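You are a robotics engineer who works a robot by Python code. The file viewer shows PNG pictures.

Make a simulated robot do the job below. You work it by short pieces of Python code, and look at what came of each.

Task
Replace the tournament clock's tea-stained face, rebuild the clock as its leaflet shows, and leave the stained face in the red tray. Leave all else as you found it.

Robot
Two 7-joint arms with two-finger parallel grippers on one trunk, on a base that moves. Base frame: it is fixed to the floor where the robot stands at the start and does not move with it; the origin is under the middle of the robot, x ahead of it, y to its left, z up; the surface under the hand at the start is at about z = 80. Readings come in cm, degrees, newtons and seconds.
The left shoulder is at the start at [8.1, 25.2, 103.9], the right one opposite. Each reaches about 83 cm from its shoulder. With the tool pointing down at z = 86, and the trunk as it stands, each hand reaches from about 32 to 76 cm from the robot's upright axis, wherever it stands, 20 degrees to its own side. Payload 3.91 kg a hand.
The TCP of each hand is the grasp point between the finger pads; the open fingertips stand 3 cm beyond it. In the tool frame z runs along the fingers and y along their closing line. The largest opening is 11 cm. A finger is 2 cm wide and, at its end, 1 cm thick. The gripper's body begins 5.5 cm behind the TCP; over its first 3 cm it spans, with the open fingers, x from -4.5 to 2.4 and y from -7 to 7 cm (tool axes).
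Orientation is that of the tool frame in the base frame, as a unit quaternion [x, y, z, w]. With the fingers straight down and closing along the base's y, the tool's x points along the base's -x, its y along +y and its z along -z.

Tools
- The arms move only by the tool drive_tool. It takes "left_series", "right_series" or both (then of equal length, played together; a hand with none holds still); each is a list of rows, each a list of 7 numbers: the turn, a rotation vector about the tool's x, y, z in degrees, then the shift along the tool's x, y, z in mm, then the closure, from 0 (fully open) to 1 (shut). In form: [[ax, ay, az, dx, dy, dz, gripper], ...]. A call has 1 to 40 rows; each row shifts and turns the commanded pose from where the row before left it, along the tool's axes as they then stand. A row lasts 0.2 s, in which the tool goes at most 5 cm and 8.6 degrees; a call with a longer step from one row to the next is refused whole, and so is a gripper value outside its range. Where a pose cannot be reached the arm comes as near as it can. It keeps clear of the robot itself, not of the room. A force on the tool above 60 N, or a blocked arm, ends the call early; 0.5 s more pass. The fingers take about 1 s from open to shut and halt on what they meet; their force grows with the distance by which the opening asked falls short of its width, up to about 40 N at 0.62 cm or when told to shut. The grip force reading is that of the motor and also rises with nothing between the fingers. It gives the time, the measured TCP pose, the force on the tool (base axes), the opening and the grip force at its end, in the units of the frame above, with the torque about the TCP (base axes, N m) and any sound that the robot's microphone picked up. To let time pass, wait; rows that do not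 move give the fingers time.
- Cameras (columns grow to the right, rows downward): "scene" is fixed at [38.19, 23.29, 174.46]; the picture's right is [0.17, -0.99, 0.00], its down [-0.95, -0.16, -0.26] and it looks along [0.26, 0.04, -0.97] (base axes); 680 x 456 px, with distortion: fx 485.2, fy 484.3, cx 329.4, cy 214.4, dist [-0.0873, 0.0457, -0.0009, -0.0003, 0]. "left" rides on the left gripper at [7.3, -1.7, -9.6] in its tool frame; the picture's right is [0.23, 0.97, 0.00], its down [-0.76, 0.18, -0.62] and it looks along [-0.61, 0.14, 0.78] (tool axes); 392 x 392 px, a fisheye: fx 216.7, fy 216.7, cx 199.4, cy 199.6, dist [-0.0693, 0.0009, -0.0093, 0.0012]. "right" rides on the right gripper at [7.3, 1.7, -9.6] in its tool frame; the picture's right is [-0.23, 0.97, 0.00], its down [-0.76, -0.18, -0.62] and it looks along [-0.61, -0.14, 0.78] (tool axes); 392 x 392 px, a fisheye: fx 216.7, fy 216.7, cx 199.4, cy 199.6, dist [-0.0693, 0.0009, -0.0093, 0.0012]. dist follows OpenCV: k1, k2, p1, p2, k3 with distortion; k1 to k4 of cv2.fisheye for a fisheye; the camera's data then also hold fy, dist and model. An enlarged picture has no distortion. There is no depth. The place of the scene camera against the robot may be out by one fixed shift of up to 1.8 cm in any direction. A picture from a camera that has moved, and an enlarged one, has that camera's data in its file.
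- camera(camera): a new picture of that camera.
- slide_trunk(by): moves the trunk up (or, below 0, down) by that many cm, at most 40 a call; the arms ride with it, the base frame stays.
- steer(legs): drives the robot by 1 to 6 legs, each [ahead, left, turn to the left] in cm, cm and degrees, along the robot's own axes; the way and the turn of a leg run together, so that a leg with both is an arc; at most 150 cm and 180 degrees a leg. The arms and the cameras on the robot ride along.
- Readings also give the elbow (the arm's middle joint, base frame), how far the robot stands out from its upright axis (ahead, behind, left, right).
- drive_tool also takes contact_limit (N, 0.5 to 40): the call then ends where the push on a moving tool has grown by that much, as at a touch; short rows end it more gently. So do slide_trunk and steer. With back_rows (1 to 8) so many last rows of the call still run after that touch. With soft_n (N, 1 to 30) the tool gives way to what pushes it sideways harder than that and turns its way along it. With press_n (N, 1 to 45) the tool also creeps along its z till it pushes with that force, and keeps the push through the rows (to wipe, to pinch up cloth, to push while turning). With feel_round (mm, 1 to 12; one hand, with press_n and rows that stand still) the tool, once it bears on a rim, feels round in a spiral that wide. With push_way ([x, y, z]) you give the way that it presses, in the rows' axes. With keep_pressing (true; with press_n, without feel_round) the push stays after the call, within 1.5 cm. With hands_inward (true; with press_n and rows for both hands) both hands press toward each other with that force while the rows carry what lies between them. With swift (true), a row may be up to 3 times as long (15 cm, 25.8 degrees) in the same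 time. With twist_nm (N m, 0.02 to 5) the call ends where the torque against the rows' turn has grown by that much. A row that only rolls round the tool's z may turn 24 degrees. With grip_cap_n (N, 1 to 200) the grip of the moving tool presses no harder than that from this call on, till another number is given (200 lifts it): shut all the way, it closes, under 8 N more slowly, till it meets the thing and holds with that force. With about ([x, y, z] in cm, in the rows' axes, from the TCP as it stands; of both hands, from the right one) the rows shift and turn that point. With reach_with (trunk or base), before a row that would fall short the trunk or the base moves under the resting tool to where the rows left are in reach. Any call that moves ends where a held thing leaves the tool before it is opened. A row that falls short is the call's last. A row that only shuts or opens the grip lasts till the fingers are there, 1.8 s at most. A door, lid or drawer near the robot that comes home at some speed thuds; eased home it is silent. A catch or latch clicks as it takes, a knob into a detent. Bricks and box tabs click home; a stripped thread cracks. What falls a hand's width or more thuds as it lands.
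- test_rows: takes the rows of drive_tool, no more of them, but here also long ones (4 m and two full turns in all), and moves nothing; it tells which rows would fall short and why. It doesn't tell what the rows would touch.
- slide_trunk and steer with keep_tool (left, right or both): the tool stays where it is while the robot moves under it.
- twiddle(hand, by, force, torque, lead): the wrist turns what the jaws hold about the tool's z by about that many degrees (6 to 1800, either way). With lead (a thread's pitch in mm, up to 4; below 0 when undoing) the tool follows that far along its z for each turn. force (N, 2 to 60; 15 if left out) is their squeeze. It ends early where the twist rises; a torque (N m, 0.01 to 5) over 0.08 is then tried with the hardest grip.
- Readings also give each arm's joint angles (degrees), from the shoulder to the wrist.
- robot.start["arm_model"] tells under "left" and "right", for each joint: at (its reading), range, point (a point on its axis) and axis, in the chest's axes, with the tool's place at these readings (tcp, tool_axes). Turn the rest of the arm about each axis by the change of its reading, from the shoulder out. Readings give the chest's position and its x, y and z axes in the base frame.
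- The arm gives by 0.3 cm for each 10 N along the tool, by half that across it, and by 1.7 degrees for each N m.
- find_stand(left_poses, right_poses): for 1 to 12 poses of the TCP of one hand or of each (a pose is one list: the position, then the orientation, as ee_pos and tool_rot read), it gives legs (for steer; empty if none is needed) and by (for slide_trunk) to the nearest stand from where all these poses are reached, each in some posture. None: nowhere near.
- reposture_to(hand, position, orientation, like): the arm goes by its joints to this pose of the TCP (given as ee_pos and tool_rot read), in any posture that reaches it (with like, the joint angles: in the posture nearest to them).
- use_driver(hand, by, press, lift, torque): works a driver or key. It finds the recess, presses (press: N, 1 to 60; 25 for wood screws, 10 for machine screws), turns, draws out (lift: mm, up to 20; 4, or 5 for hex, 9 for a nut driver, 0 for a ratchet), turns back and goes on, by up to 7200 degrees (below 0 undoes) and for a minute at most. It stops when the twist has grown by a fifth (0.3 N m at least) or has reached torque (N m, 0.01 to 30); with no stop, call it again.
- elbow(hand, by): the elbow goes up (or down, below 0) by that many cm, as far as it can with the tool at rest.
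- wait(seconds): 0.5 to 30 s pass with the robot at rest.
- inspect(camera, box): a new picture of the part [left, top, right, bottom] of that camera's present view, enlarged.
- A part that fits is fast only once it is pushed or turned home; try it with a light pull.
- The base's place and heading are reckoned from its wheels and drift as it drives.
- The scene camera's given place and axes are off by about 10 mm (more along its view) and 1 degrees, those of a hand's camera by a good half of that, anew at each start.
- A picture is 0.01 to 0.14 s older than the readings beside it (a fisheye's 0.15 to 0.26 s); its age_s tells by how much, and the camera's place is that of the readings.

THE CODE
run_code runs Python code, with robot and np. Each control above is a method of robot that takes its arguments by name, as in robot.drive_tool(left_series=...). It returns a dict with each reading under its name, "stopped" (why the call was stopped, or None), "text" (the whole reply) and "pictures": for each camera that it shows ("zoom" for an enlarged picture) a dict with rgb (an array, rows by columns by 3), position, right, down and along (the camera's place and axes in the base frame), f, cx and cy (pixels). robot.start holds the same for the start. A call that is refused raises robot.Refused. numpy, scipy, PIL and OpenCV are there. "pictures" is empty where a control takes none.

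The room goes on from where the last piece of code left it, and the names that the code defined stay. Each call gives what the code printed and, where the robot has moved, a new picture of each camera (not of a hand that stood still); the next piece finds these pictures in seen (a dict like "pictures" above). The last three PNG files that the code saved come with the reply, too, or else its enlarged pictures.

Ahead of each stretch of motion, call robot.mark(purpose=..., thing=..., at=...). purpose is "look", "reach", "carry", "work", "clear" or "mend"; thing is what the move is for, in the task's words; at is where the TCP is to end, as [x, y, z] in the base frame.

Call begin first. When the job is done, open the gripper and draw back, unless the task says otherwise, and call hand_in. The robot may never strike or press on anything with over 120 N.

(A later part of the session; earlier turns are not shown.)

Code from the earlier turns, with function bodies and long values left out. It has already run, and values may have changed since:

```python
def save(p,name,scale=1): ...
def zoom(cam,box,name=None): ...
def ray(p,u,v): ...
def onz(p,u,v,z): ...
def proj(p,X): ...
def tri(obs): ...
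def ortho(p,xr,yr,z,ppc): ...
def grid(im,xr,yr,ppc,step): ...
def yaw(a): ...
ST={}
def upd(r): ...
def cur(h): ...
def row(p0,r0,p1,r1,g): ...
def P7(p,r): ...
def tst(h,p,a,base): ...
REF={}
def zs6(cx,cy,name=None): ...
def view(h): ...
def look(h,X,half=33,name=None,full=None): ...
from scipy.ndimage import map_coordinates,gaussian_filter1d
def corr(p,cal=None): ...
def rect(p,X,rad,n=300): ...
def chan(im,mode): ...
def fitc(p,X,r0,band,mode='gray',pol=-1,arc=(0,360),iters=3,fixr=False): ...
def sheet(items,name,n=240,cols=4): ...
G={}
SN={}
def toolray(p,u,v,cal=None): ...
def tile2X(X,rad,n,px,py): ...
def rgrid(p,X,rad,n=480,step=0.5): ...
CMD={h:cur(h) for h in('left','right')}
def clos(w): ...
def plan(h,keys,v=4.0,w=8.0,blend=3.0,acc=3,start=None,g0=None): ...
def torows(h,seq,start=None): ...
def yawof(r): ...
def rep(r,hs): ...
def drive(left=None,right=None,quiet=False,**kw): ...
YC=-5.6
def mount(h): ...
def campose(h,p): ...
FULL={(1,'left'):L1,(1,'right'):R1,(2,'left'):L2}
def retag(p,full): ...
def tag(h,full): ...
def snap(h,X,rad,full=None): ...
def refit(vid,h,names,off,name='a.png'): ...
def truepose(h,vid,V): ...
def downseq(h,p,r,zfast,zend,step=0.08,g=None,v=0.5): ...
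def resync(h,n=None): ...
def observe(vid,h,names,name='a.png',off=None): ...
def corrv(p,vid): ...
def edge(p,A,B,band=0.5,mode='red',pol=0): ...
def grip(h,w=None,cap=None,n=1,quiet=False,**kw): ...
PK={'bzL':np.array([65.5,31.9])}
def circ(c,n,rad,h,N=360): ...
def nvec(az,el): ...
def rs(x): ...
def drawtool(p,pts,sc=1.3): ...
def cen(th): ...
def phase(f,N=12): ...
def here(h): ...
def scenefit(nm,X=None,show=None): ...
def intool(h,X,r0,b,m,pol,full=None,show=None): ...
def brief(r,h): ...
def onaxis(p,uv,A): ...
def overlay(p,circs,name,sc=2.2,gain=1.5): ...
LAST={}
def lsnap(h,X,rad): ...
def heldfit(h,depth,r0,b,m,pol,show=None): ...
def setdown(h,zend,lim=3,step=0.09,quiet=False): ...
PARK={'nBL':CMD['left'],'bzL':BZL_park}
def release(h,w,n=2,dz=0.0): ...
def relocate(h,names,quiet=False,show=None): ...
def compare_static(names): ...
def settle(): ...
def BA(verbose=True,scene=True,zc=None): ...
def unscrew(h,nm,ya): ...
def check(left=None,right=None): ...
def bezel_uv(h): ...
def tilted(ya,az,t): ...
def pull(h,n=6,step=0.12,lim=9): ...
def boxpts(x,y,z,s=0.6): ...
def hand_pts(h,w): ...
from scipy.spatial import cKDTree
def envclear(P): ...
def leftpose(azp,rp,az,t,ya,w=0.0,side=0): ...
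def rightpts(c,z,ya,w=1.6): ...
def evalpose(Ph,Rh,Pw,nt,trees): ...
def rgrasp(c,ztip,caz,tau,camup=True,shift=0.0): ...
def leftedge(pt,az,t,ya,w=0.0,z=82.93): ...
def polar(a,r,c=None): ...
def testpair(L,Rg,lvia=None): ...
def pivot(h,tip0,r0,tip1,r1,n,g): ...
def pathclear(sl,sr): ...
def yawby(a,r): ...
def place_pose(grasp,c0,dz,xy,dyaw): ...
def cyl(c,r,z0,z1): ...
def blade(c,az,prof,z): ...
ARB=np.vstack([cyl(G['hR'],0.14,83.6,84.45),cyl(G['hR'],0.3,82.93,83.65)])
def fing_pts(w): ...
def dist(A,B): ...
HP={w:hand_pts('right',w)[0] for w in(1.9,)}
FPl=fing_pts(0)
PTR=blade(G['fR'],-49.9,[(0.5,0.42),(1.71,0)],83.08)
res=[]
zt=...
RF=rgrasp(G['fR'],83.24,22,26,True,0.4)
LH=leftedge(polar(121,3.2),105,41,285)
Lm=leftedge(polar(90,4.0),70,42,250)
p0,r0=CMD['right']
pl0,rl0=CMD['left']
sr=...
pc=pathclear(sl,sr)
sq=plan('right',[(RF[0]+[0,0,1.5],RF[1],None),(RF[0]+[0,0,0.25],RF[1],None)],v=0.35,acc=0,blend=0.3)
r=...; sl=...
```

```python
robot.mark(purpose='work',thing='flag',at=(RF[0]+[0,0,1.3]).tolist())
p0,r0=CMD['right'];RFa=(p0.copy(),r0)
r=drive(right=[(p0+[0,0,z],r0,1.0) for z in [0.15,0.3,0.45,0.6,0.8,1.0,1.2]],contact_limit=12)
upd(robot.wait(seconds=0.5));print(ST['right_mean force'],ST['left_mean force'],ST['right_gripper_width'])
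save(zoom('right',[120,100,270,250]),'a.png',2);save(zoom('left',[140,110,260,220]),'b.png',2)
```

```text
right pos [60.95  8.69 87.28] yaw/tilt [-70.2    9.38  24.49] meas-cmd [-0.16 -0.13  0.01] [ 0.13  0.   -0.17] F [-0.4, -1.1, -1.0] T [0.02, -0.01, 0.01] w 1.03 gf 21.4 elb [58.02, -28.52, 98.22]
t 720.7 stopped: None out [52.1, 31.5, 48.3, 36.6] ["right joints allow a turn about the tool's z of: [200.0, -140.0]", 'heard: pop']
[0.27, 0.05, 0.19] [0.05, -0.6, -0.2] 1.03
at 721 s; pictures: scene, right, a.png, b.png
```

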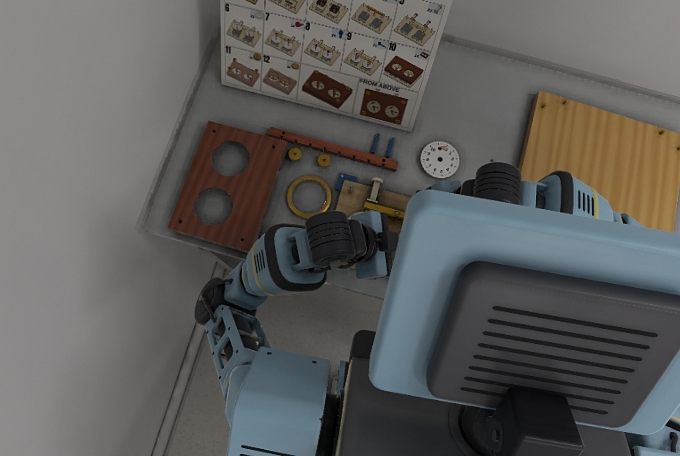

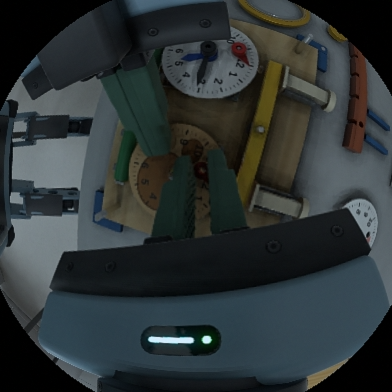

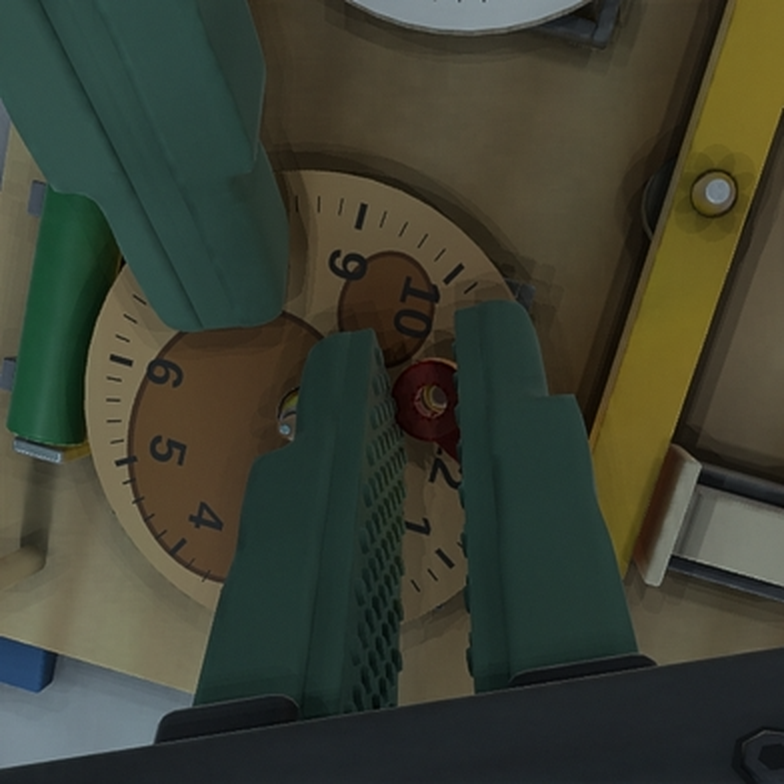

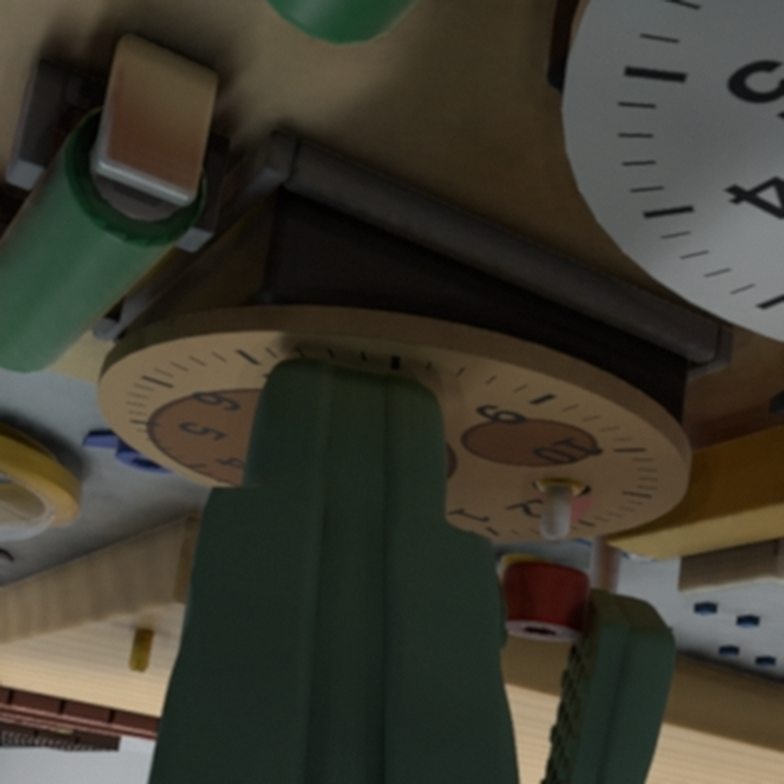

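```python
PK['flag']=np.array([54.6,-26.0]);PF=place_pose(RFa,G['fR'],-2.95,PK['flag'],50)
p0,r0=CMD['right'];pl0,rl0=CMD['left']
sr=plan('right',[(p0+[0.2,-1.2,2.4],None,None),(np.r_[PF[0][:2],89.3],yawby(-4,PF[1]),None),(PF[0]+[0,0,0.7],PF[1],None)],v=3.3,blend=[1,2])
sl=plan('left',[(pl0+[-0.3,1.2,3.0],None,None),(np.array([64,22,92.0]),tilted(225,80,15),None)],v=2.0,w=6,blend=1.5)
pc=pathclear(sl,sr);print(len(sl),len(sr),pc)
if check(left=sl,right=sr) and pc.min()>0.8:
    robot.mark(purpose='carry',thing='flag',at=PF[0].tolist())
    r=drive(left=sl,right=sr)
    if not r['stopped']: r=setdown('right',PF[0][2]-0.4,lim=2.5,step=0.08)
print(PF[0]);save(zoom('right',[140,100,270,230]),'a.png',2)
```

```text
15 16 [ 1.1  2.2  4.7  7.9 11.2 14.4 17.9 21.1 24.  26.9 29.9 33.1 36.1 36.6 36.7 36.7]
test: every row is in reach
left pos [64.1  21.94 91.82] yaw/tilt [-134.52    2.82  -15.02] meas-cmd [ 0.1  -0.06 -0.18] [-0.23  0.28  0.08] F [0.1, 0.8, -0.7] T [0.0, 0.0, -0.04] w 0.0 gf 30.8 elb [48.95, 50.56, 98.27]
right pos [ 55.35 -26.34  83.83] yaw/tilt [-20.04  24.91   8.87] meas-cmd [-0.16 -0.04  0.01] [ 0.24  0.29 -0.1 ] F [-0.1, -0.6, 0.0] T [-0.03, -0.03, -0.02] w 1.03 gf 21.5 elb [42.37, -51.37, 98.49]
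t 724.8 stopped: None out [52.9, 31.6, 56.3, 60.8] ["left joints allow a turn about the tool's z of: [280.0, -60.0]", "right joints allow a turn about the tool's z of: [280.0, -70.0]"]
right pos [ 55.21 -26.2   83.03] yaw/tilt [-20.26  24.78   8.9 ] meas-cmd [-0.3   0.1   0.31] [ 0.17  0.19 -0.33] F [0.2, -1.0, -0.4] T [-0.03, 0.0, -0.01] w 1.03 gf 21.2 elb [42.47, -51.39, 97.87]
t 727.6 stopped: stopped in row 11 (right hand): the force on the tool changed by as much as was asked; the commanded pose now lies on the row's line, as far along as the tool got out [52.9, 31.6, 56.3, 60.8] ["right joints allow a turn about the tool's z of: [280.0, -70.0]", "stopped in row 11 (right hand): the force on the tool changed by as much as was asked; the commanded pose now lies on the row's line, as far along as the tool got"]
touch at [ 55.28 -26.22  83.01]
[ 55.51 -26.3   83.12]
at 728 s; pictures: scene, right, left, a.png
```

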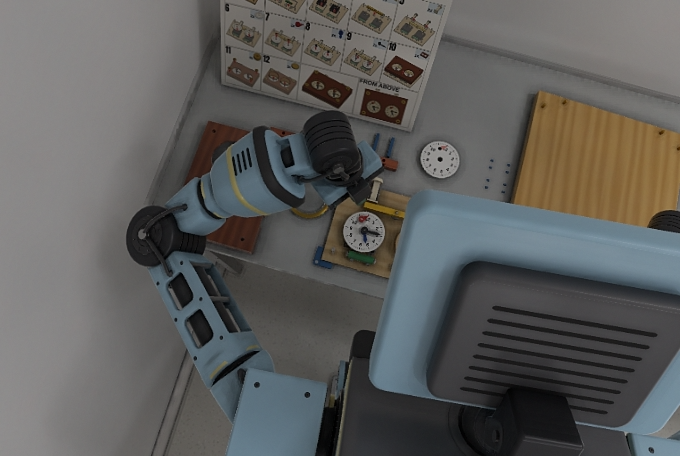

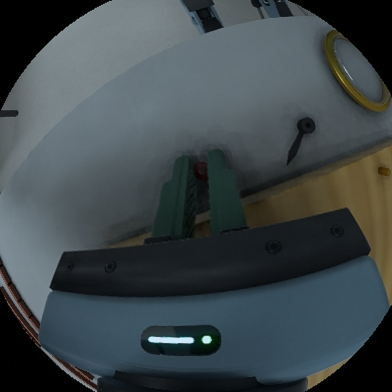

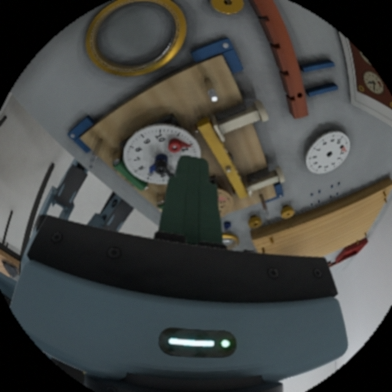

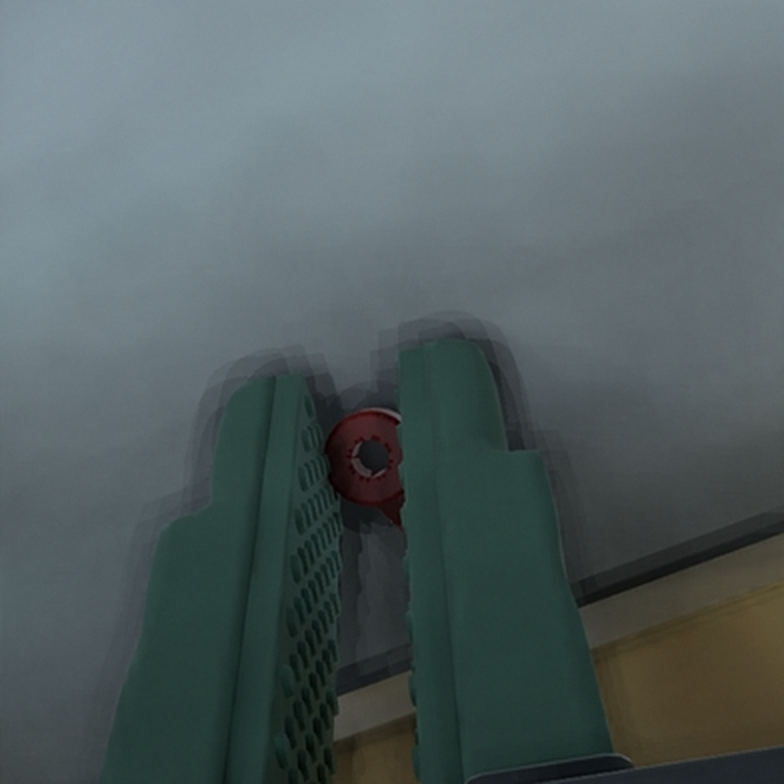

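```python
PARK['flag']=CMD['right']
robot.mark(purpose='clear',thing='flag',at=(PF[0]+[0,0,4]).tolist())
release('right',2.0);settle()
pkf=snap('right',[54.4,-25.9,80.8],1.6);pkm=snap('right',[55,-17.5,80.9],3.5)
Lc=view('left');pnl=snap('left',[77.8,6.2,81.2],4.2,Lc)
cands=[corrv(SN[6,'left','new'],6),corrv(SN[11,'right','new'],11),SN[13,'right','new'],pnl,corr(dict(REF['new'],h='scene'))]
fs=[fitc(p,[77.8,6.2,81.2],4.0,0.6,'gray',-1,iters=5) for p in cands]
fh=[fitc(p,f['C'],0.53,0.25,'gray',1,iters=4) for p,f in zip(cands,fs)]
for f,g in zip(fs,fh): print(f['C'],round(f['r'],2),g['C'],round(g['r'],2))
X,e=tri([(corr(p),*g['uv']) for p,g in zip(cands,fh)]);print(X,e);G['new']=X
fk=[fitc(p,X+[2.24,0.83,0],0.39,0.25,'gray',1,iters=4) for p in cands]
Y,e=tri([(corr(p),*g['uv']) for p,g in zip(cands,fk)]);print(Y,e,np.degrees(np.arctan2(*(Y-X)[1::-1])),np.degrees(np.arctan2(*(G['fR']-G['hR'])[1::-1])),[round(g['r'],2) for g in fk])
sheet([(p,X,4.5,'',f,g,k) for p,f,g,k in zip(cands,fs,fh,fk)],'a.png',n=330,cols=3)
ztl=dict(zoom('left',[325,230,372,272]),h='left');retag(ztl,Lc);save(ztl,'b.png',2)
ztr=dict(zt,h='right') if isinstance(zt,dict) else None
print(type(zt))
```

```text
[77.9   6.03 81.2 ] 4.05 [77.91  6.03 81.2 ] 0.53
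[77.85  6.18 81.2 ] 4.04 [77.84  6.18 81.2 ] 0.53
[77.85  6.3  81.2 ] 4.03 [77.86  6.31 81.2 ] 0.54
[77.65  6.35 81.2 ] 3.97 [77.65  6.35 81.2 ] 0.53
[77.81  6.14 81.2 ] 4.02 [77.81  6.14 81.2 ] 0.55
[77.77  6.22 81.25] [0.12, 0.02, 0.12, 0.16, 0.07]
[79.86  7.13 81.47] [0.09, 0.04, 0.11, 0.06, 0.16] 23.731560870453023 20.32851472524667 [np.float64(0.55), np.float64(0.35), np.float64(0.58), np.float64(0.38), np.float64(0.42)]
<class 'numpy.float64'>
at 729 s; pictures: scene, right, a.png, b.png
```

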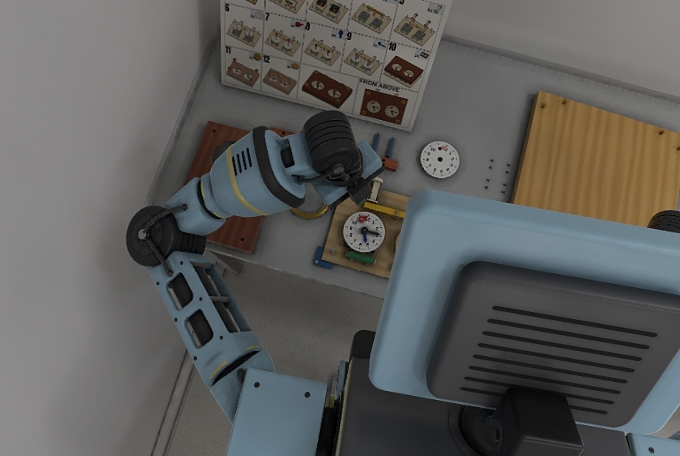

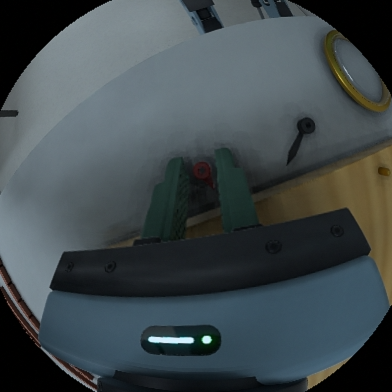

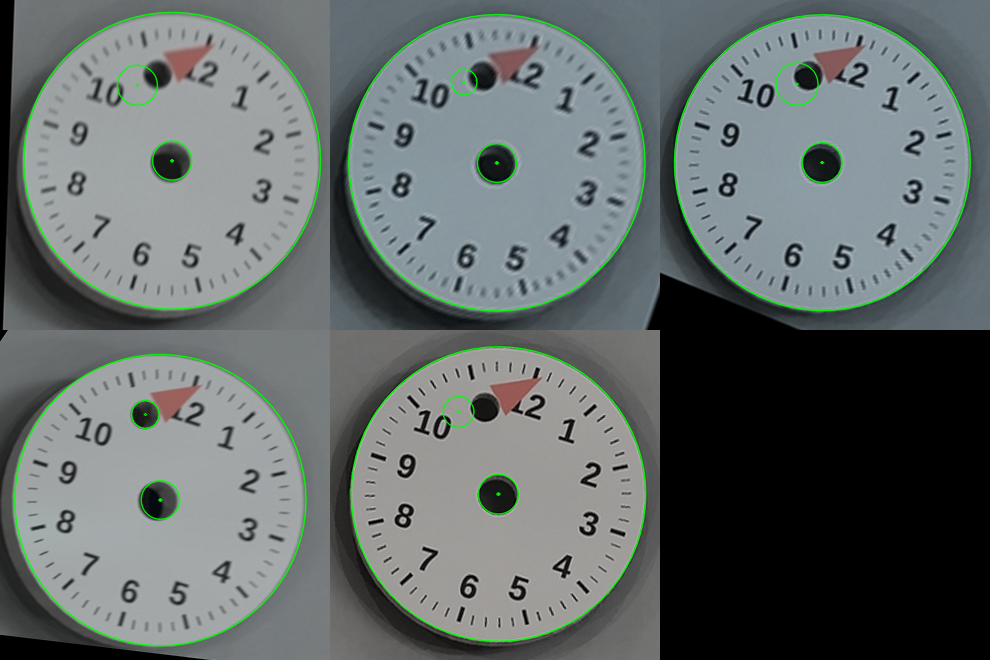

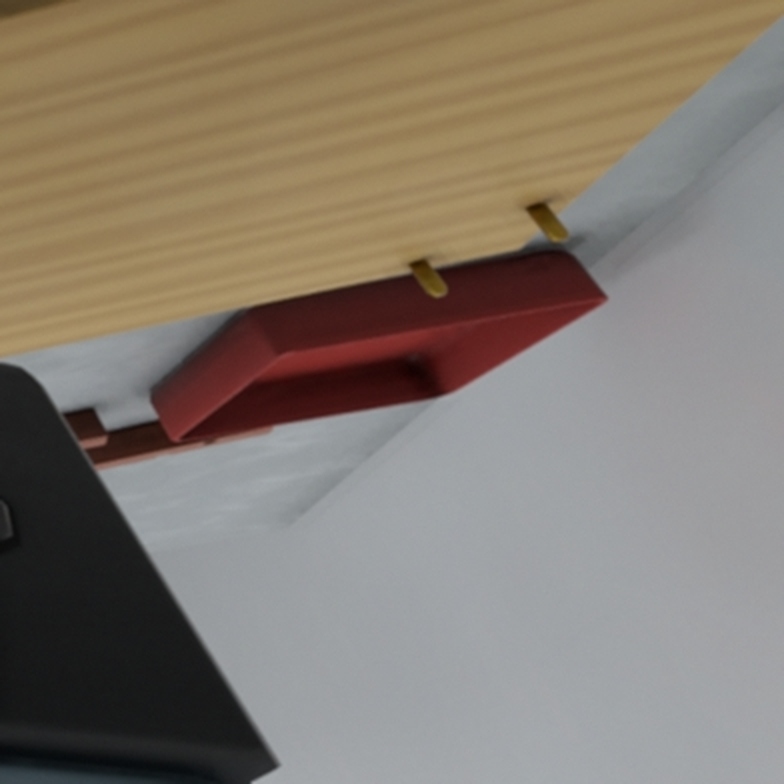

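```python
for z in(81.8,82.3):
    print(z,[onz(corr(ztl),u/2,v/2,z)[:2] for u,v in((278,355),(606,297),(440,398),(175,440))])
print('base',onz(corr(ztl),152/2,403/2,80),onz(corr(ztl),568/2,250/2,80))
xr=(66,104);yr=(-80,-38)
a=grid(ortho(corrv(tag('right',FULL[10,'right']),10),xr,yr,82.2,12),xr,yr,12,4);b=grid(ortho(corr(ztl),xr,yr,82.2,12),xr,yr,12,4)
save(np.clip(np.hstack([a,b])*1.3,0,255).astype(np.uint8),'a.png')
def fgrasp(c,zc,ya,tau,leanaz,depth=0.55,shift=0.0):
    """the rim's mid-height zc lies 'depth' up the pad"""
    Rr=tilted(ya,leanaz,tau);return np.r_[c[:2],zc]-Rr.apply([shift,0,3-depth]),Rr
here('right');p0,r0=CMD['right']
for tau in(25,32):
    SG=fgrasp(G['hR'],82.8,YC,tau,180+YC)
    for dy in(-28,):
        TP=place_pose(SG,G['hR'],-2.0,np.array([86,-58.]),dy)
        rows=[row(p0,r0,p0+[0,0,8],r0,0),row(p0+[0,0,8],r0,SG[0],SG[1],0),row(SG[0],SG[1],SG[0]+[0,0,6],SG[1],1),row(SG[0]+[0,0,6],SG[1],TP[0]+[0,0,6],TP[1],1),row(TP[0]+[0,0,6],TP[1],*TP,1)]
        print(tau,dy,robot.test_rows(right_series=rows)['text'][:330])
```

```text
81.8 [array([ 86.01, -55.88]), array([ 98.42, -58.98]), array([ 94.7 , -73.69]), array([ 82.63, -69.96])]
82.3 [array([ 85.52, -53.44]), array([ 97.59, -56.45]), array([ 93.97, -70.75]), array([ 82.24, -67.12])]
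base [ 82.44 -69.14  80.  ] [ 97.84 -57.29  80.  ]
25 -28 every row is in reach
32 -28 every row is in reach
at 729 s; pictures: scene, a.png
```

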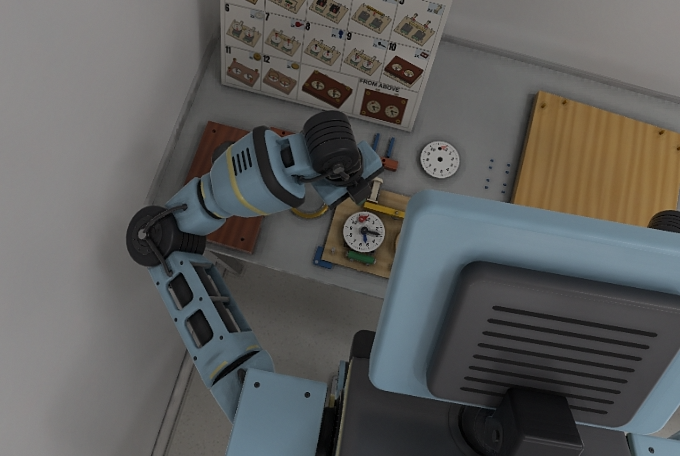

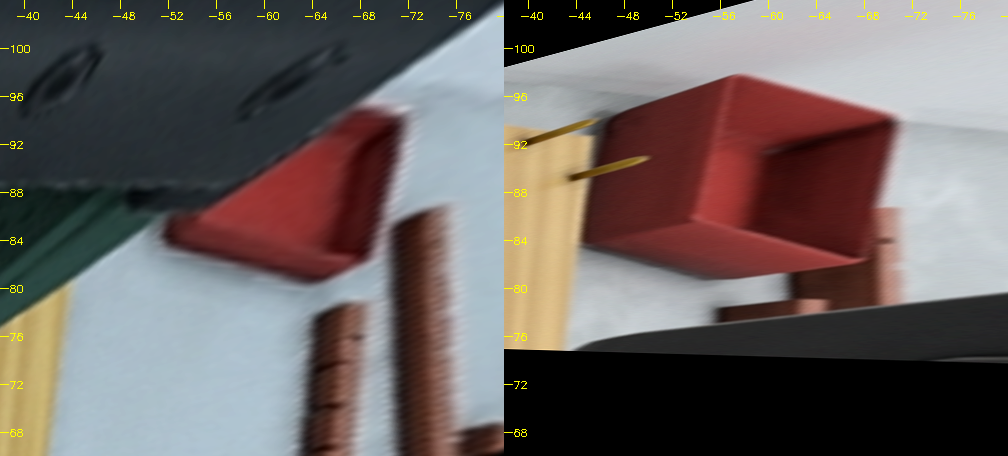

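```python
TRAY=np.array([89.4,-62.6])
for tau in(36,41):
    SG=fgrasp(G['hR'],82.8,YC,tau,180+YC)
    for dy in(-10,-18):
        TP=place_pose(SG,G['hR'],-1.6,TRAY,dy)
        rows=[row(p0,r0,p0+[0,0,8],r0,0),row(p0+[0,0,8],r0,SG[0],SG[1],0),row(SG[0],SG[1],SG[0]+[0,0,6],SG[1],1),row(SG[0]+[0,0,6],SG[1],TP[0]+[-1,0.5,4],TP[1],1),row(TP[0]+[-1,0.5,4],TP[1],*TP,1)]
        print(tau,dy,robot.test_rows(right_series=rows)['text'][:330])
```

```text
36 -10 right hand would fall short: row 4, 5 (row 4: joint 7 at its end (1 is at the shoulder); short by 1.1 cm and 0.0 degrees; another posture of the arm reaches the last pose; with reach_with the robot looks for a place from which the rows are in reach)
36 -18 every row is in reach
41 -10 right hand would fall short: row 5 (row 5: joint 7 at its end (1 is at the shoulder); short by 2.7 cm and 0.0 degrees; another posture of the arm reaches the last pose; with reach_with the robot looks for a place from which the rows are in reach)
41 -18 every row is in reach
at 729 s; pictures: scene
```

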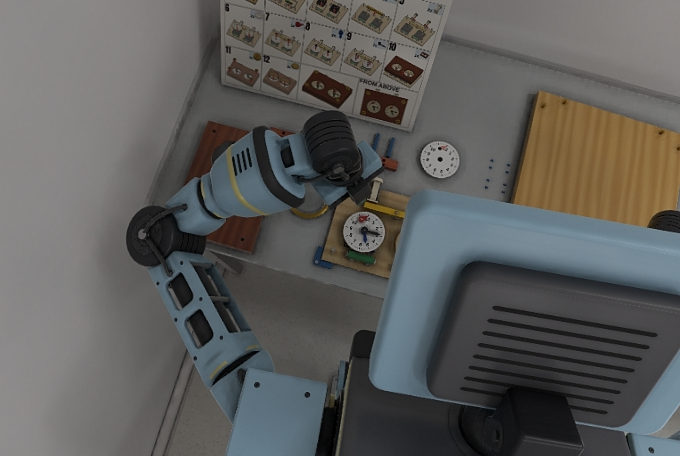

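```python
SG=fgrasp(G['hR'],82.8,YC,38,180+YC,depth=0.48,shift=0.35)
YNEW=180+YC-11.3
here('left');pl0,rl0=CMD['left'];p0,r0=CMD['right']
sl=plan('left',[(np.array([72,13,91.5]),yaw(185),clos(6)),(np.r_[G['new'][:2],86.3],yaw(YNEW),clos(9.3))],v=2.5,blend=4)
sr=plan('right',[(p0+[0,0,7.0],None,None),(SG[0]+[-0.5,-5,5.5],tilted(YC-2,180+YC,30),clos(8.5)),(SG[0]+[0,0,3.0],SG[1],clos(9.2))],v=3.3,blend=[3,2.5])
pc=pathclear(sl,sr);print(len(sl),len(sr),pc,[round(float(envclear(a[0]+a[1].apply(hand_pts('right',11*(1-a[2]))[0])).min()),1) for a in sr])
robot.mark(purpose='reach',thing='stained face',at=SG[0].tolist())
if check(left=sl,right=sr) and pc.min()>2:
    r=drive(left=sl,right=sr);settle()
    CMD['right']=relocate('right',['hL','fL'],show='c.png')
    p=lsnap('right',[58.5,8.87,82.93],4.4);f=fitc(p,[58.5,8.87,82.93],4.0,0.3,'gray',0);print(f['C'],f['r'],f['rms']);fS=f
    sheet([(p,f['C'],4.8,'',f)],'a.png',n=600,cols=1)
```

```text
13 16 [36.4 35.2 33.5 29.7 25.1 20.6 16.1 12.4 10.   9.7 11.3 12.9 13.4 13.3 13.5 13.5] [-1.3, 0.3, 3.0, 5.1, 5.2, 5.2, 5.3, 5.4, 5.4, 5.4, 4.5, 4.5, 2.3, 3.0, 2.3, 2.1]
test: every row is in reach
left pos [77.69  6.25 86.32] yaw/tilt [163.45  -0.11  -0.02] meas-cmd [-0.08  0.03  0.02] [-0.02 -0.11  0.35] F [0.5, 0.0, -0.6] T [0.04, 0.0, -0.03] w 9.25 gf 0.1 elb [58.98, 30.23, 102.83]
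right pos [57.08  8.9  88.04] yaw/tilt [ -6.94 -37.79  -4.32] meas-cmd [-0.16 -0.1   0.04] [-0.05  0.01  0.12] F [-1.4, 0.5, 0.2] T [0.02, 0.02, -0.06] w 9.23 gf 0.1 elb [57.53, -17.51, 110.42]
t 732.5 stopped: None out [70.2, 31.5, 35.8, 31.2] ["left joints allow a turn about the tool's z of: [210.0, -130.0]", "right joints allow a turn about the tool's z of: [230.0, -120.0]"]
reloc right [57.28  8.95 88.09] [ -6.83 -37.74  -4.23] corr [ 0.01  0.01 -0.09  0.08  0.01  0.02] res 0.6 [('hL', 0.61), ('fL', 0.59)]
[58.49  8.88 82.93] 3.9886599290295575 0.005631086026408827
at 733 s; pictures: scene, right, left, c.png, a.png
```

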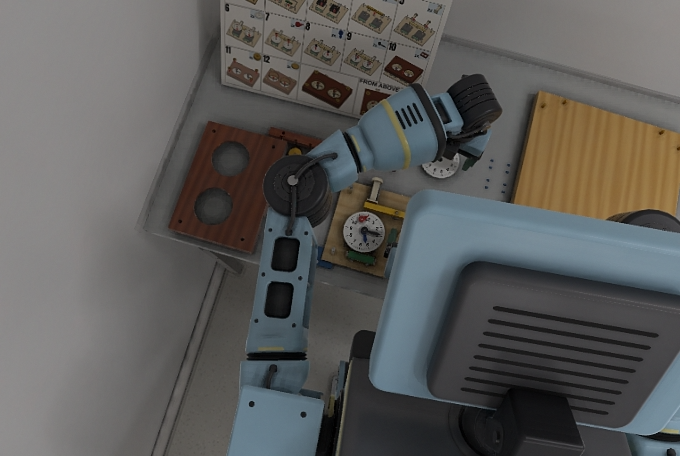

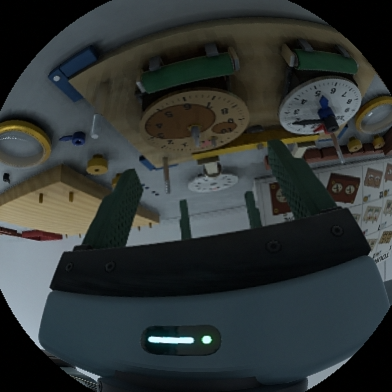

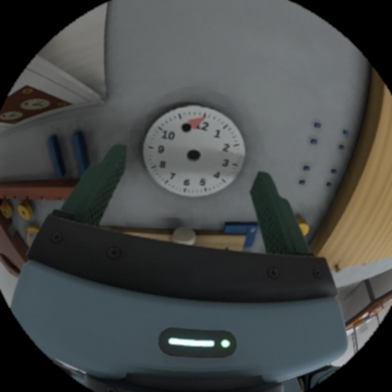

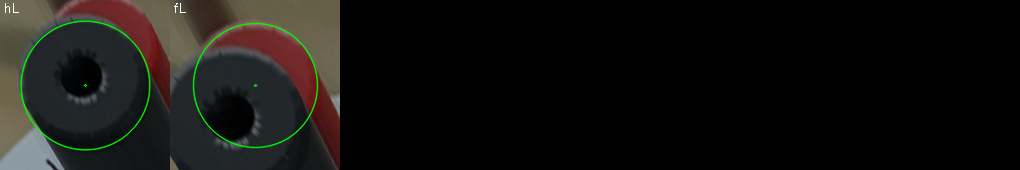

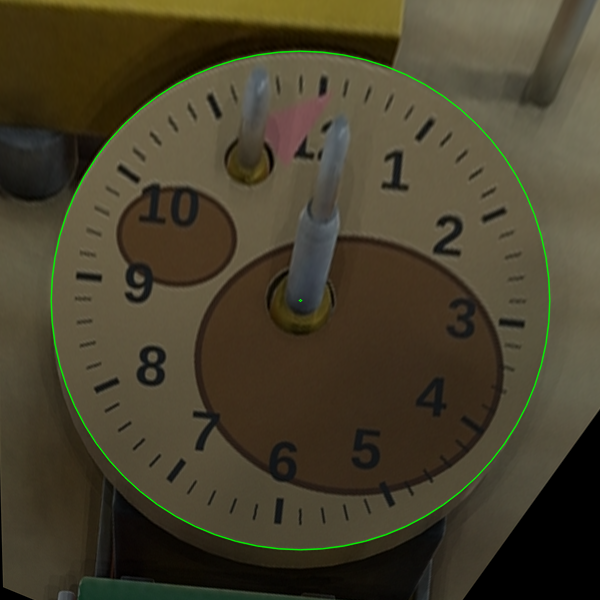

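```python
def plain(h):
    """tool pose from the readings alone, kept for lsnap"""
    full=view(h);tp,tr=campose(h,full);x=np.r_[0,0,0,(cur(h)[0]-tp)*0.4];LAST[h]=dict(full=full,x=x,tp=tp,tr=tr);return tp+x[3:],tr
CMD['left']=plain('left')
p=lsnap('left',G['new'],4.4);f=fitc(p,G['new'],4.0,0.3,'gray',-1);print(f['C'],f['r'])
o=p['position'];Cs=o+(f['C']-o)*4.0/f['r'];print('by radius',Cs)
p2=lsnap('left',G['new']+[1.2,0.2,0],2.2)
g=fitc(p2,f['C'],0.53,0.2,'gray',1);k=fitc(p2,f['C']+[2.36,0.38,0],0.39,0.15,'gray',1,arc=(20,230));d=k['C']-f['C'];aN=np.degrees(np.arctan2(d[1],d[0]));print(g['C'],g['r'],k['C'],k['r'],np.hypot(*d[:2]),aN)
sheet([(p,f['C'],4.5,'',f),(p2,f['C']+[1.2,.2,0],2,'',g,k)],'b.png',n=480,cols=2)
def tickphase(p,C):
    th=np.radians(np.arange(0,360,0.25));rs_=np.linspace(3.25,3.5,6)
    P=np.stack([C[0]+np.outer(np.cos(th),rs_),C[1]+np.outer(np.sin(th),rs_),np.full((len(th),6),C[2])],-1);uv=proj(corr(p),P.reshape(-1,3))
    v=-map_coordinates(chan(p['rgb'],'gray'),[uv[:,1],uv[:,0]],order=1).reshape(len(th),6).mean(1);v=v-gaussian_filter1d(v,12,mode='wrap')
    c=(v*np.exp(1j*60*th)).mean();return np.degrees(np.angle(c))/60
print('tick phase new',tickphase(p,f['C']),'stained',tickphase(fS['p'],fS['C']))
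NEWC=f['C'].copy()
```

```text
[77.77  6.17 81.25] 3.973038646909262
by radius [77.72  6.18 81.15]
[77.84  6.15 81.25] 0.4682499430213742 [80.21  6.5  81.25] 0.3730946728195566 2.462891696611896 7.532872212896463
tick phase new 0.5153166866121712 stained -0.1555412295788672
at 733 s; pictures: b.png
```

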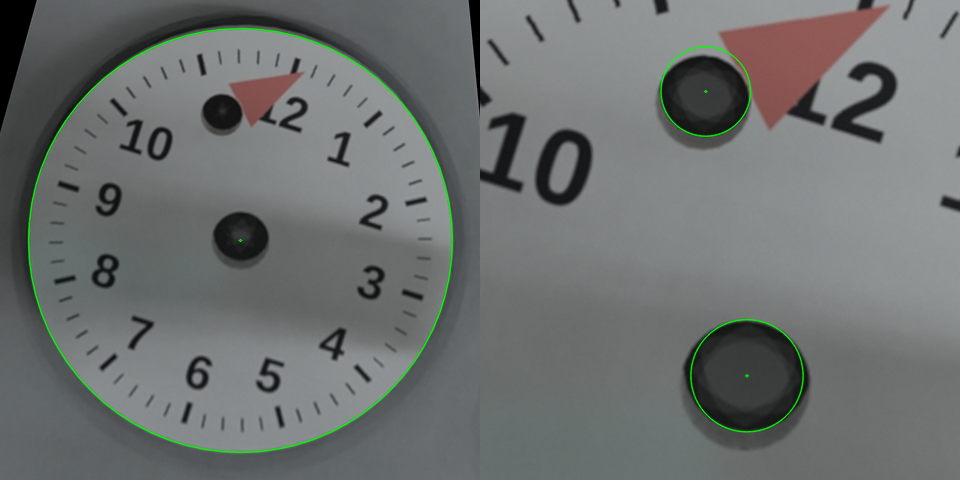

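```python
YNEW=162.5
NG=(np.r_[NEWC[:2]+[-0.02,0],83.5],yaw(YNEW))
SG=fgrasp(fS['C'],82.8,YC,38,180+YC,depth=0.5,shift=0.35)
sl=plan('left',[(NG[0],NG[1],None)],v=0.5,acc=0);sr=plan('right',[(SG[0],SG[1],None)],v=0.5,acc=0)
r=drive(left=sl,right=sr,contact_limit=4)
if not r['stopped']:
    robot.mark(purpose='carry',thing='stained face',at=[*TRAY,83.5])
    r=drive(left=[(*NG,1.0)],right=[(*SG,1.0)],grip_cap_n=12)
    p0,r0=CMD['right']
    r=drive(right=[(p0+[0,0,z],r0,1.0) for z in(0.12,0.3,0.5,0.75,1.0)],contact_limit=6);settle();print(ST['right_mean force'])
    save(zoom('right',[130,70,270,210]),'a.png',2)
```

```text
left pos [77.87  6.05 83.65] yaw/tilt [162.28   0.02  -0.11] meas-cmd [ 0.12 -0.12  0.15] [-0.11  0.02 -0.22] F [0.0, 0.7, -0.6] T [-0.02, -0.04, 0.01] w 9.25 gf 0.0 elb [58.72, 30.25, 101.64]
right pos [57.12  9.09 85.1 ] yaw/tilt [ -7.4  -37.87  -4.61] meas-cmd [-0.12  0.09  0.11] [-0.06 -0.1  -0.24] F [0.0, 0.4, 1.3] T [0.02, -0.02, 0.01] w 9.23 gf 0.2 elb [57.86, -16.64, 108.95]
t 734.8 stopped: None out [70.3, 31.5, 35.6, 31.3] ["left joints allow a turn about the tool's z of: [210.0, -130.0]", "right joints allow a turn about the tool's z of: [230.0, -60.0]"]
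left pos [77.87  6.06 83.66] yaw/tilt [162.28   0.02  -0.11] meas-cmd [ 0.12 -0.11  0.16] [-0.11  0.02 -0.22] F [0.5, 0.1, 0.3] T [0.02, 0.01, -0.03] w 7.89 gf 10.5 elb [58.72, 30.25, 101.64]
right pos [57.11  9.08 85.1 ] yaw/tilt [ -7.4  -37.87  -4.61] meas-cmd [-0.13  0.08  0.11] [-0.06 -0.1  -0.24] F [0.2, 0.0, -0.1] T [0.0, -0.01, -0.04] w 7.89 gf 11.5 elb [57.86, -16.64, 108.95]
t 736.2 stopped: None out [70.3, 31.5, 35.6, 31.3] ["left joints allow a turn about the tool's z of: [210.0, -130.0]", "right joints allow a turn about the tool's z of: [230.0, -60.0]"]
right pos [57.02  9.03 86.05] yaw/tilt [ -7.68 -37.85  -4.7 ] meas-cmd [-0.22  0.03  0.06] [ 0.02 -0.1  -0.45] F [0.5, 0.0, 0.7] T [-0.02, -0.01, -0.02] w 7.89 gf 10.8 elb [57.95, -16.94, 109.3]
t 737.5 stopped: None out [70.3, 31.5, 35.6, 31.3] ["right joints allow a turn about the tool's z of: [230.0, -80.0]"]
[-0.19, 0.14, -0.15]
at 738 s; pictures: scene, right, left, a.png
```

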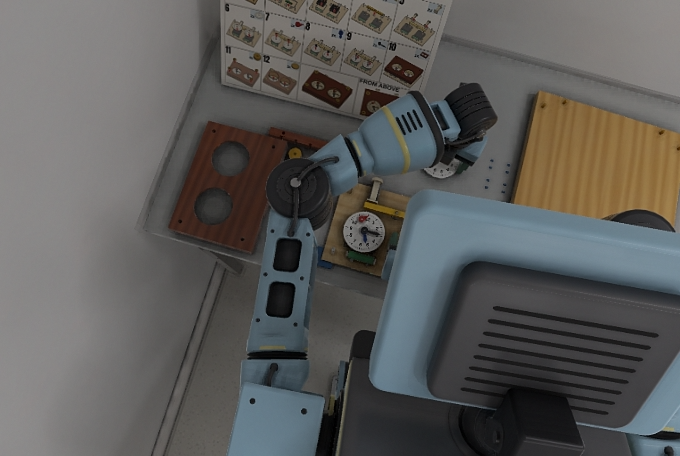

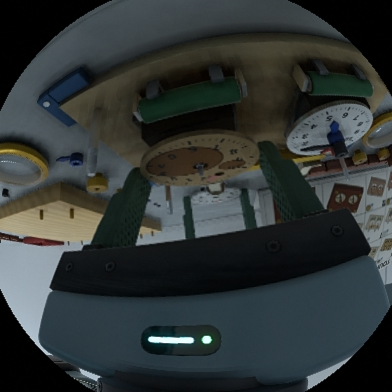

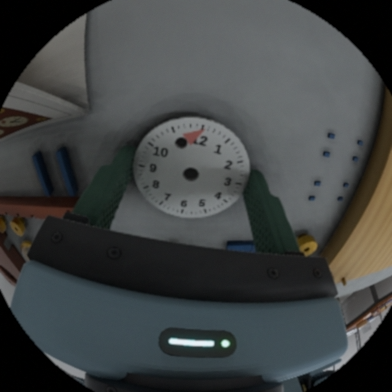

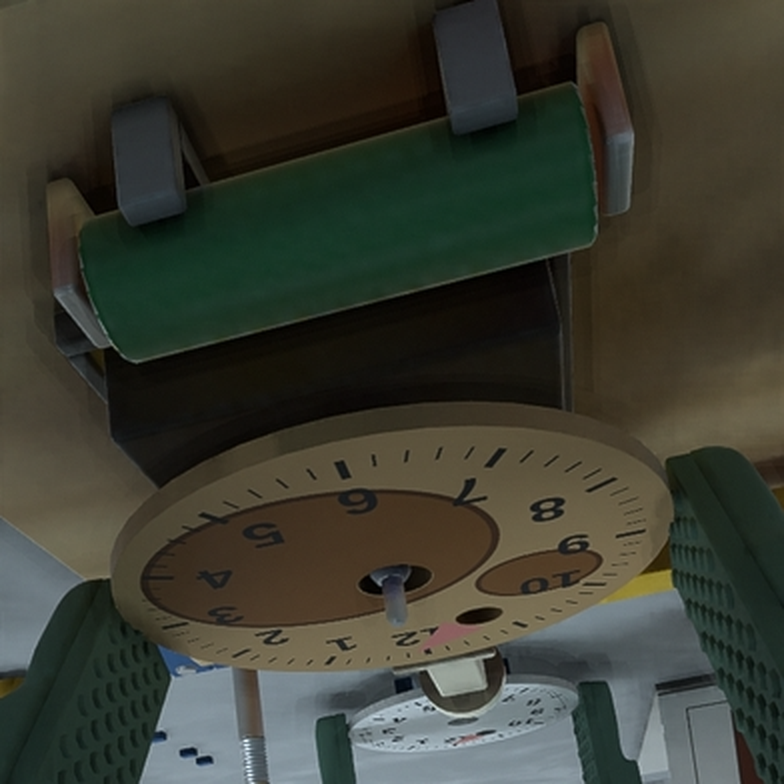

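```python
NEWPIC=view('left')
TP=place_pose(SG,fS['C'],-2.0,TRAY,-18)
p0,r0=CMD['right'];pl0,rl0=CMD['left']
sr=plan('right',[(np.r_[p0[:2],90.5],None,None),(np.array([61,-16,91.0]),yawby(-5,r0),None),(TP[0]+[-1.5,0.7,7.0],TP[1],None),(TP[0]+[-0.3,0.15,4.5],TP[1],None)],v=3.6,blend=[1.5,10,1.5],acc=4)
YD=180-6.0
sl=plan('left',[(np.r_[pl0[:2],89.8],None,None),(np.r_[G['hR'][:2],89.8],yaw(YD),None),(np.r_[G['hR'][:2],88.0],None,None)],v=2.0,blend=[2,1.0],acc=3)
sl=[(*CMD['left'],1.0)]*(len(sr)-len(sl))+sl
pc=pathclear([(a,b,0.28) for a,b,c in sl],[(a,b,0.28) for a,b,c in sr]);print(len(sl),len(sr),pc)
if check(left=sl,right=sr) and pc.min()>3:
    r=drive(left=sl,right=sr);settle()
    save(view('right'),'a.png',2);save(zoom('left',[120,80,270,230]),'b.png',2)
```

```text
28 28 [13.1 12.7 12.3 11.5 11.2  9.7  8.8  9.2 10.6 12.5 14.3 16.4 18.7 20.9 23.3 25.6 27.8 30.  32.8 35.4 37.7 40.4 43.5 46.9 50.1 52.1 52.4 52.6]
test: every row is in reach
left pos [58.49  8.86 88.24] yaw/tilt [173.58   0.34   0.02] meas-cmd [-0.02 -0.01  0.24] [ 0.02  0.34 -0.42] F [0.0, 0.6, 0.4] T [0.01, -0.03, -0.04] w 7.89 gf 10.4 elb [56.78, 39.44, 102.31]
right pos [ 87.59 -62.01  87.56] yaw/tilt [-29.22 -34.87 -17.41] meas-cmd [-0.35 -0.07  0.07] [ 0.08 -0.55 -0.01] F [-0.4, 0.4, -0.3] T [0.02, 0.01, 0.01] w 7.89 gf 10.6 elb [47.59, -48.74, 105.07]
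t 744.1 stopped: None out [74.5, 31.5, 43.8, 69.4] ["left joints allow a turn about the tool's z of: [250.0, -80.0]", "right joints allow a turn about the tool's z of: [330.0, -10.0]"]
at 745 s; pictures: scene, right, left, a.png, b.png
```

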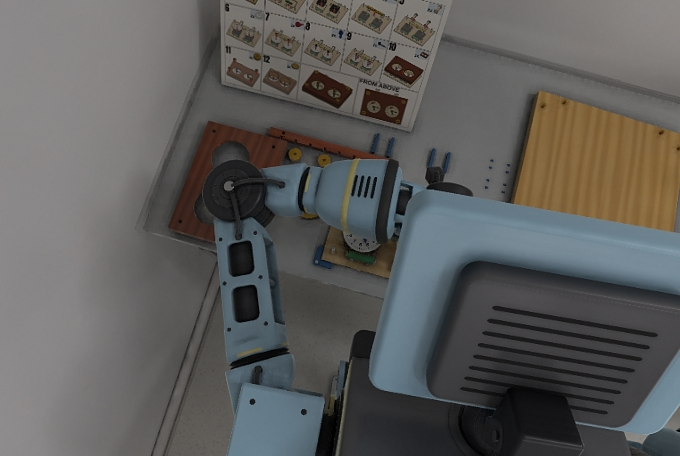

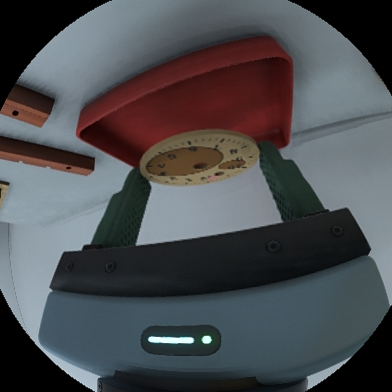

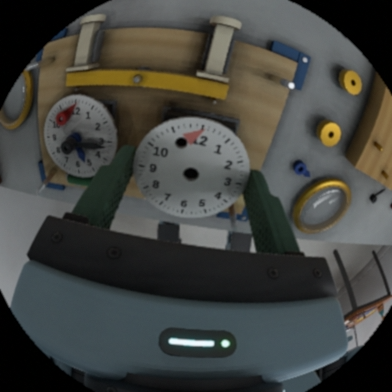

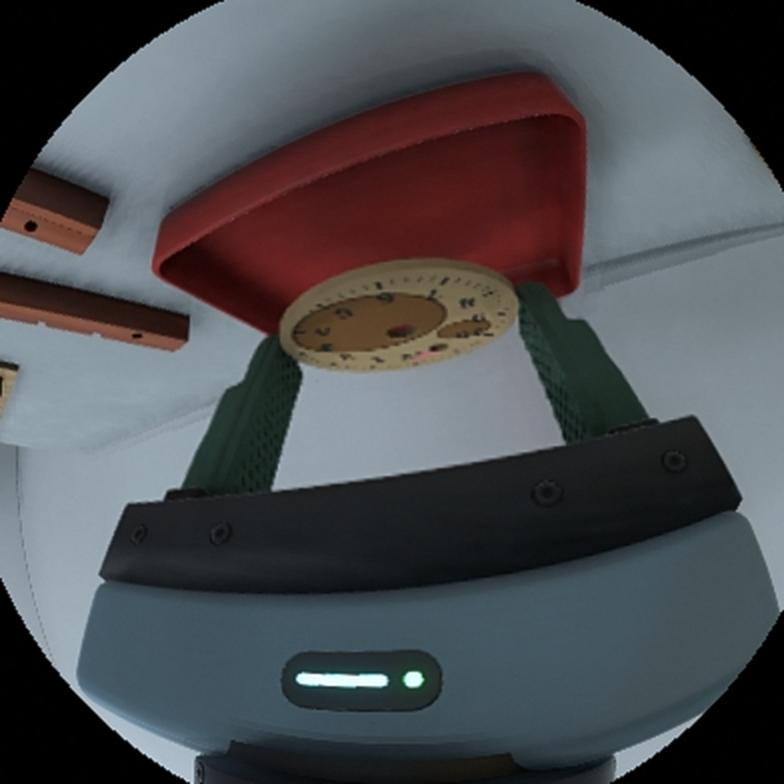

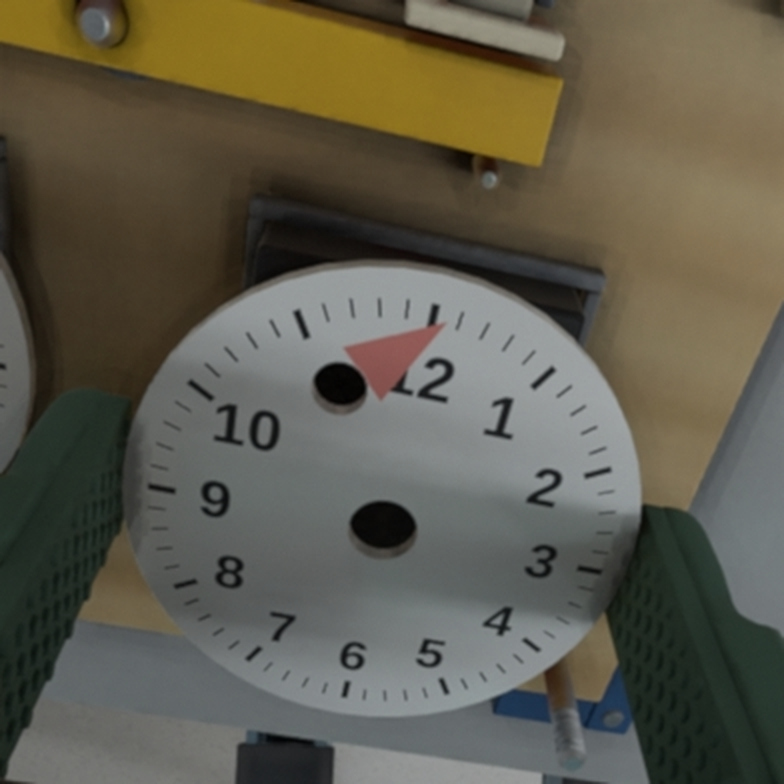

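```python
CMD['right']=plain('right');pf=corr(tag('right',LAST['right']['full']))
for z in(82.0,82.2): print(z,[onz(pf,u/2,v/2,z)[:2] for u,v in((153,272),(585,118),(580,291))])
print('base',onz(pf,160/2,216/2,80),onz(pf,546/2,74/2,80))
xr=(76,102);yr=(-76,-48);save(np.clip(grid(ortho(pf,xr,yr,82.1,20),xr,yr,20,2)*1.3,0,255).astype(np.uint8),'a.png')
CMD['left']=relocate('left',['hL','fL'])
tp=CMD['left'][0];X=tp-[0,0,2.3];p=lsnap('left',X,4.3);f=fitc(p,X,4.0,0.25,'gray',0,arc=(100,440));o=p['position'];Cs=o+(f['C']-o)*3.99/f['r']
print('face',f['C']-tp,f['r'],f['rms'],'by radius',Cs-tp,'ticks',tickphase(p,f['C']))
sheet([(p,f['C'],4.5,'',f)],'b.png',n=600,cols=1)
```

```text
82.0 [array([ 82.66, -68.94]), array([ 86.74, -54.07]), array([ 98.97, -57.15])]
82.2 [array([ 82.55, -68.65]), array([ 86.53, -54.11]), array([ 98.49, -57.12])]
base [ 82.16 -68.1   80.  ] [ 86.18 -54.32  80.  ]
reloc left [58.54  9.   88.21] [173.66   0.43   0.06] corr [-0.    0.    0.01 -0.02  0.08  0.02] res 0.3 [('hL', 0.61), ('fL', 0.61)]
face [-0.04  0.03 -2.3 ] 4.003884429494476 0.010177035273928547 by radius [-0.01  0.03 -2.26] ticks -0.16534988928412903
at 745 s; pictures: a.png, b.png
```

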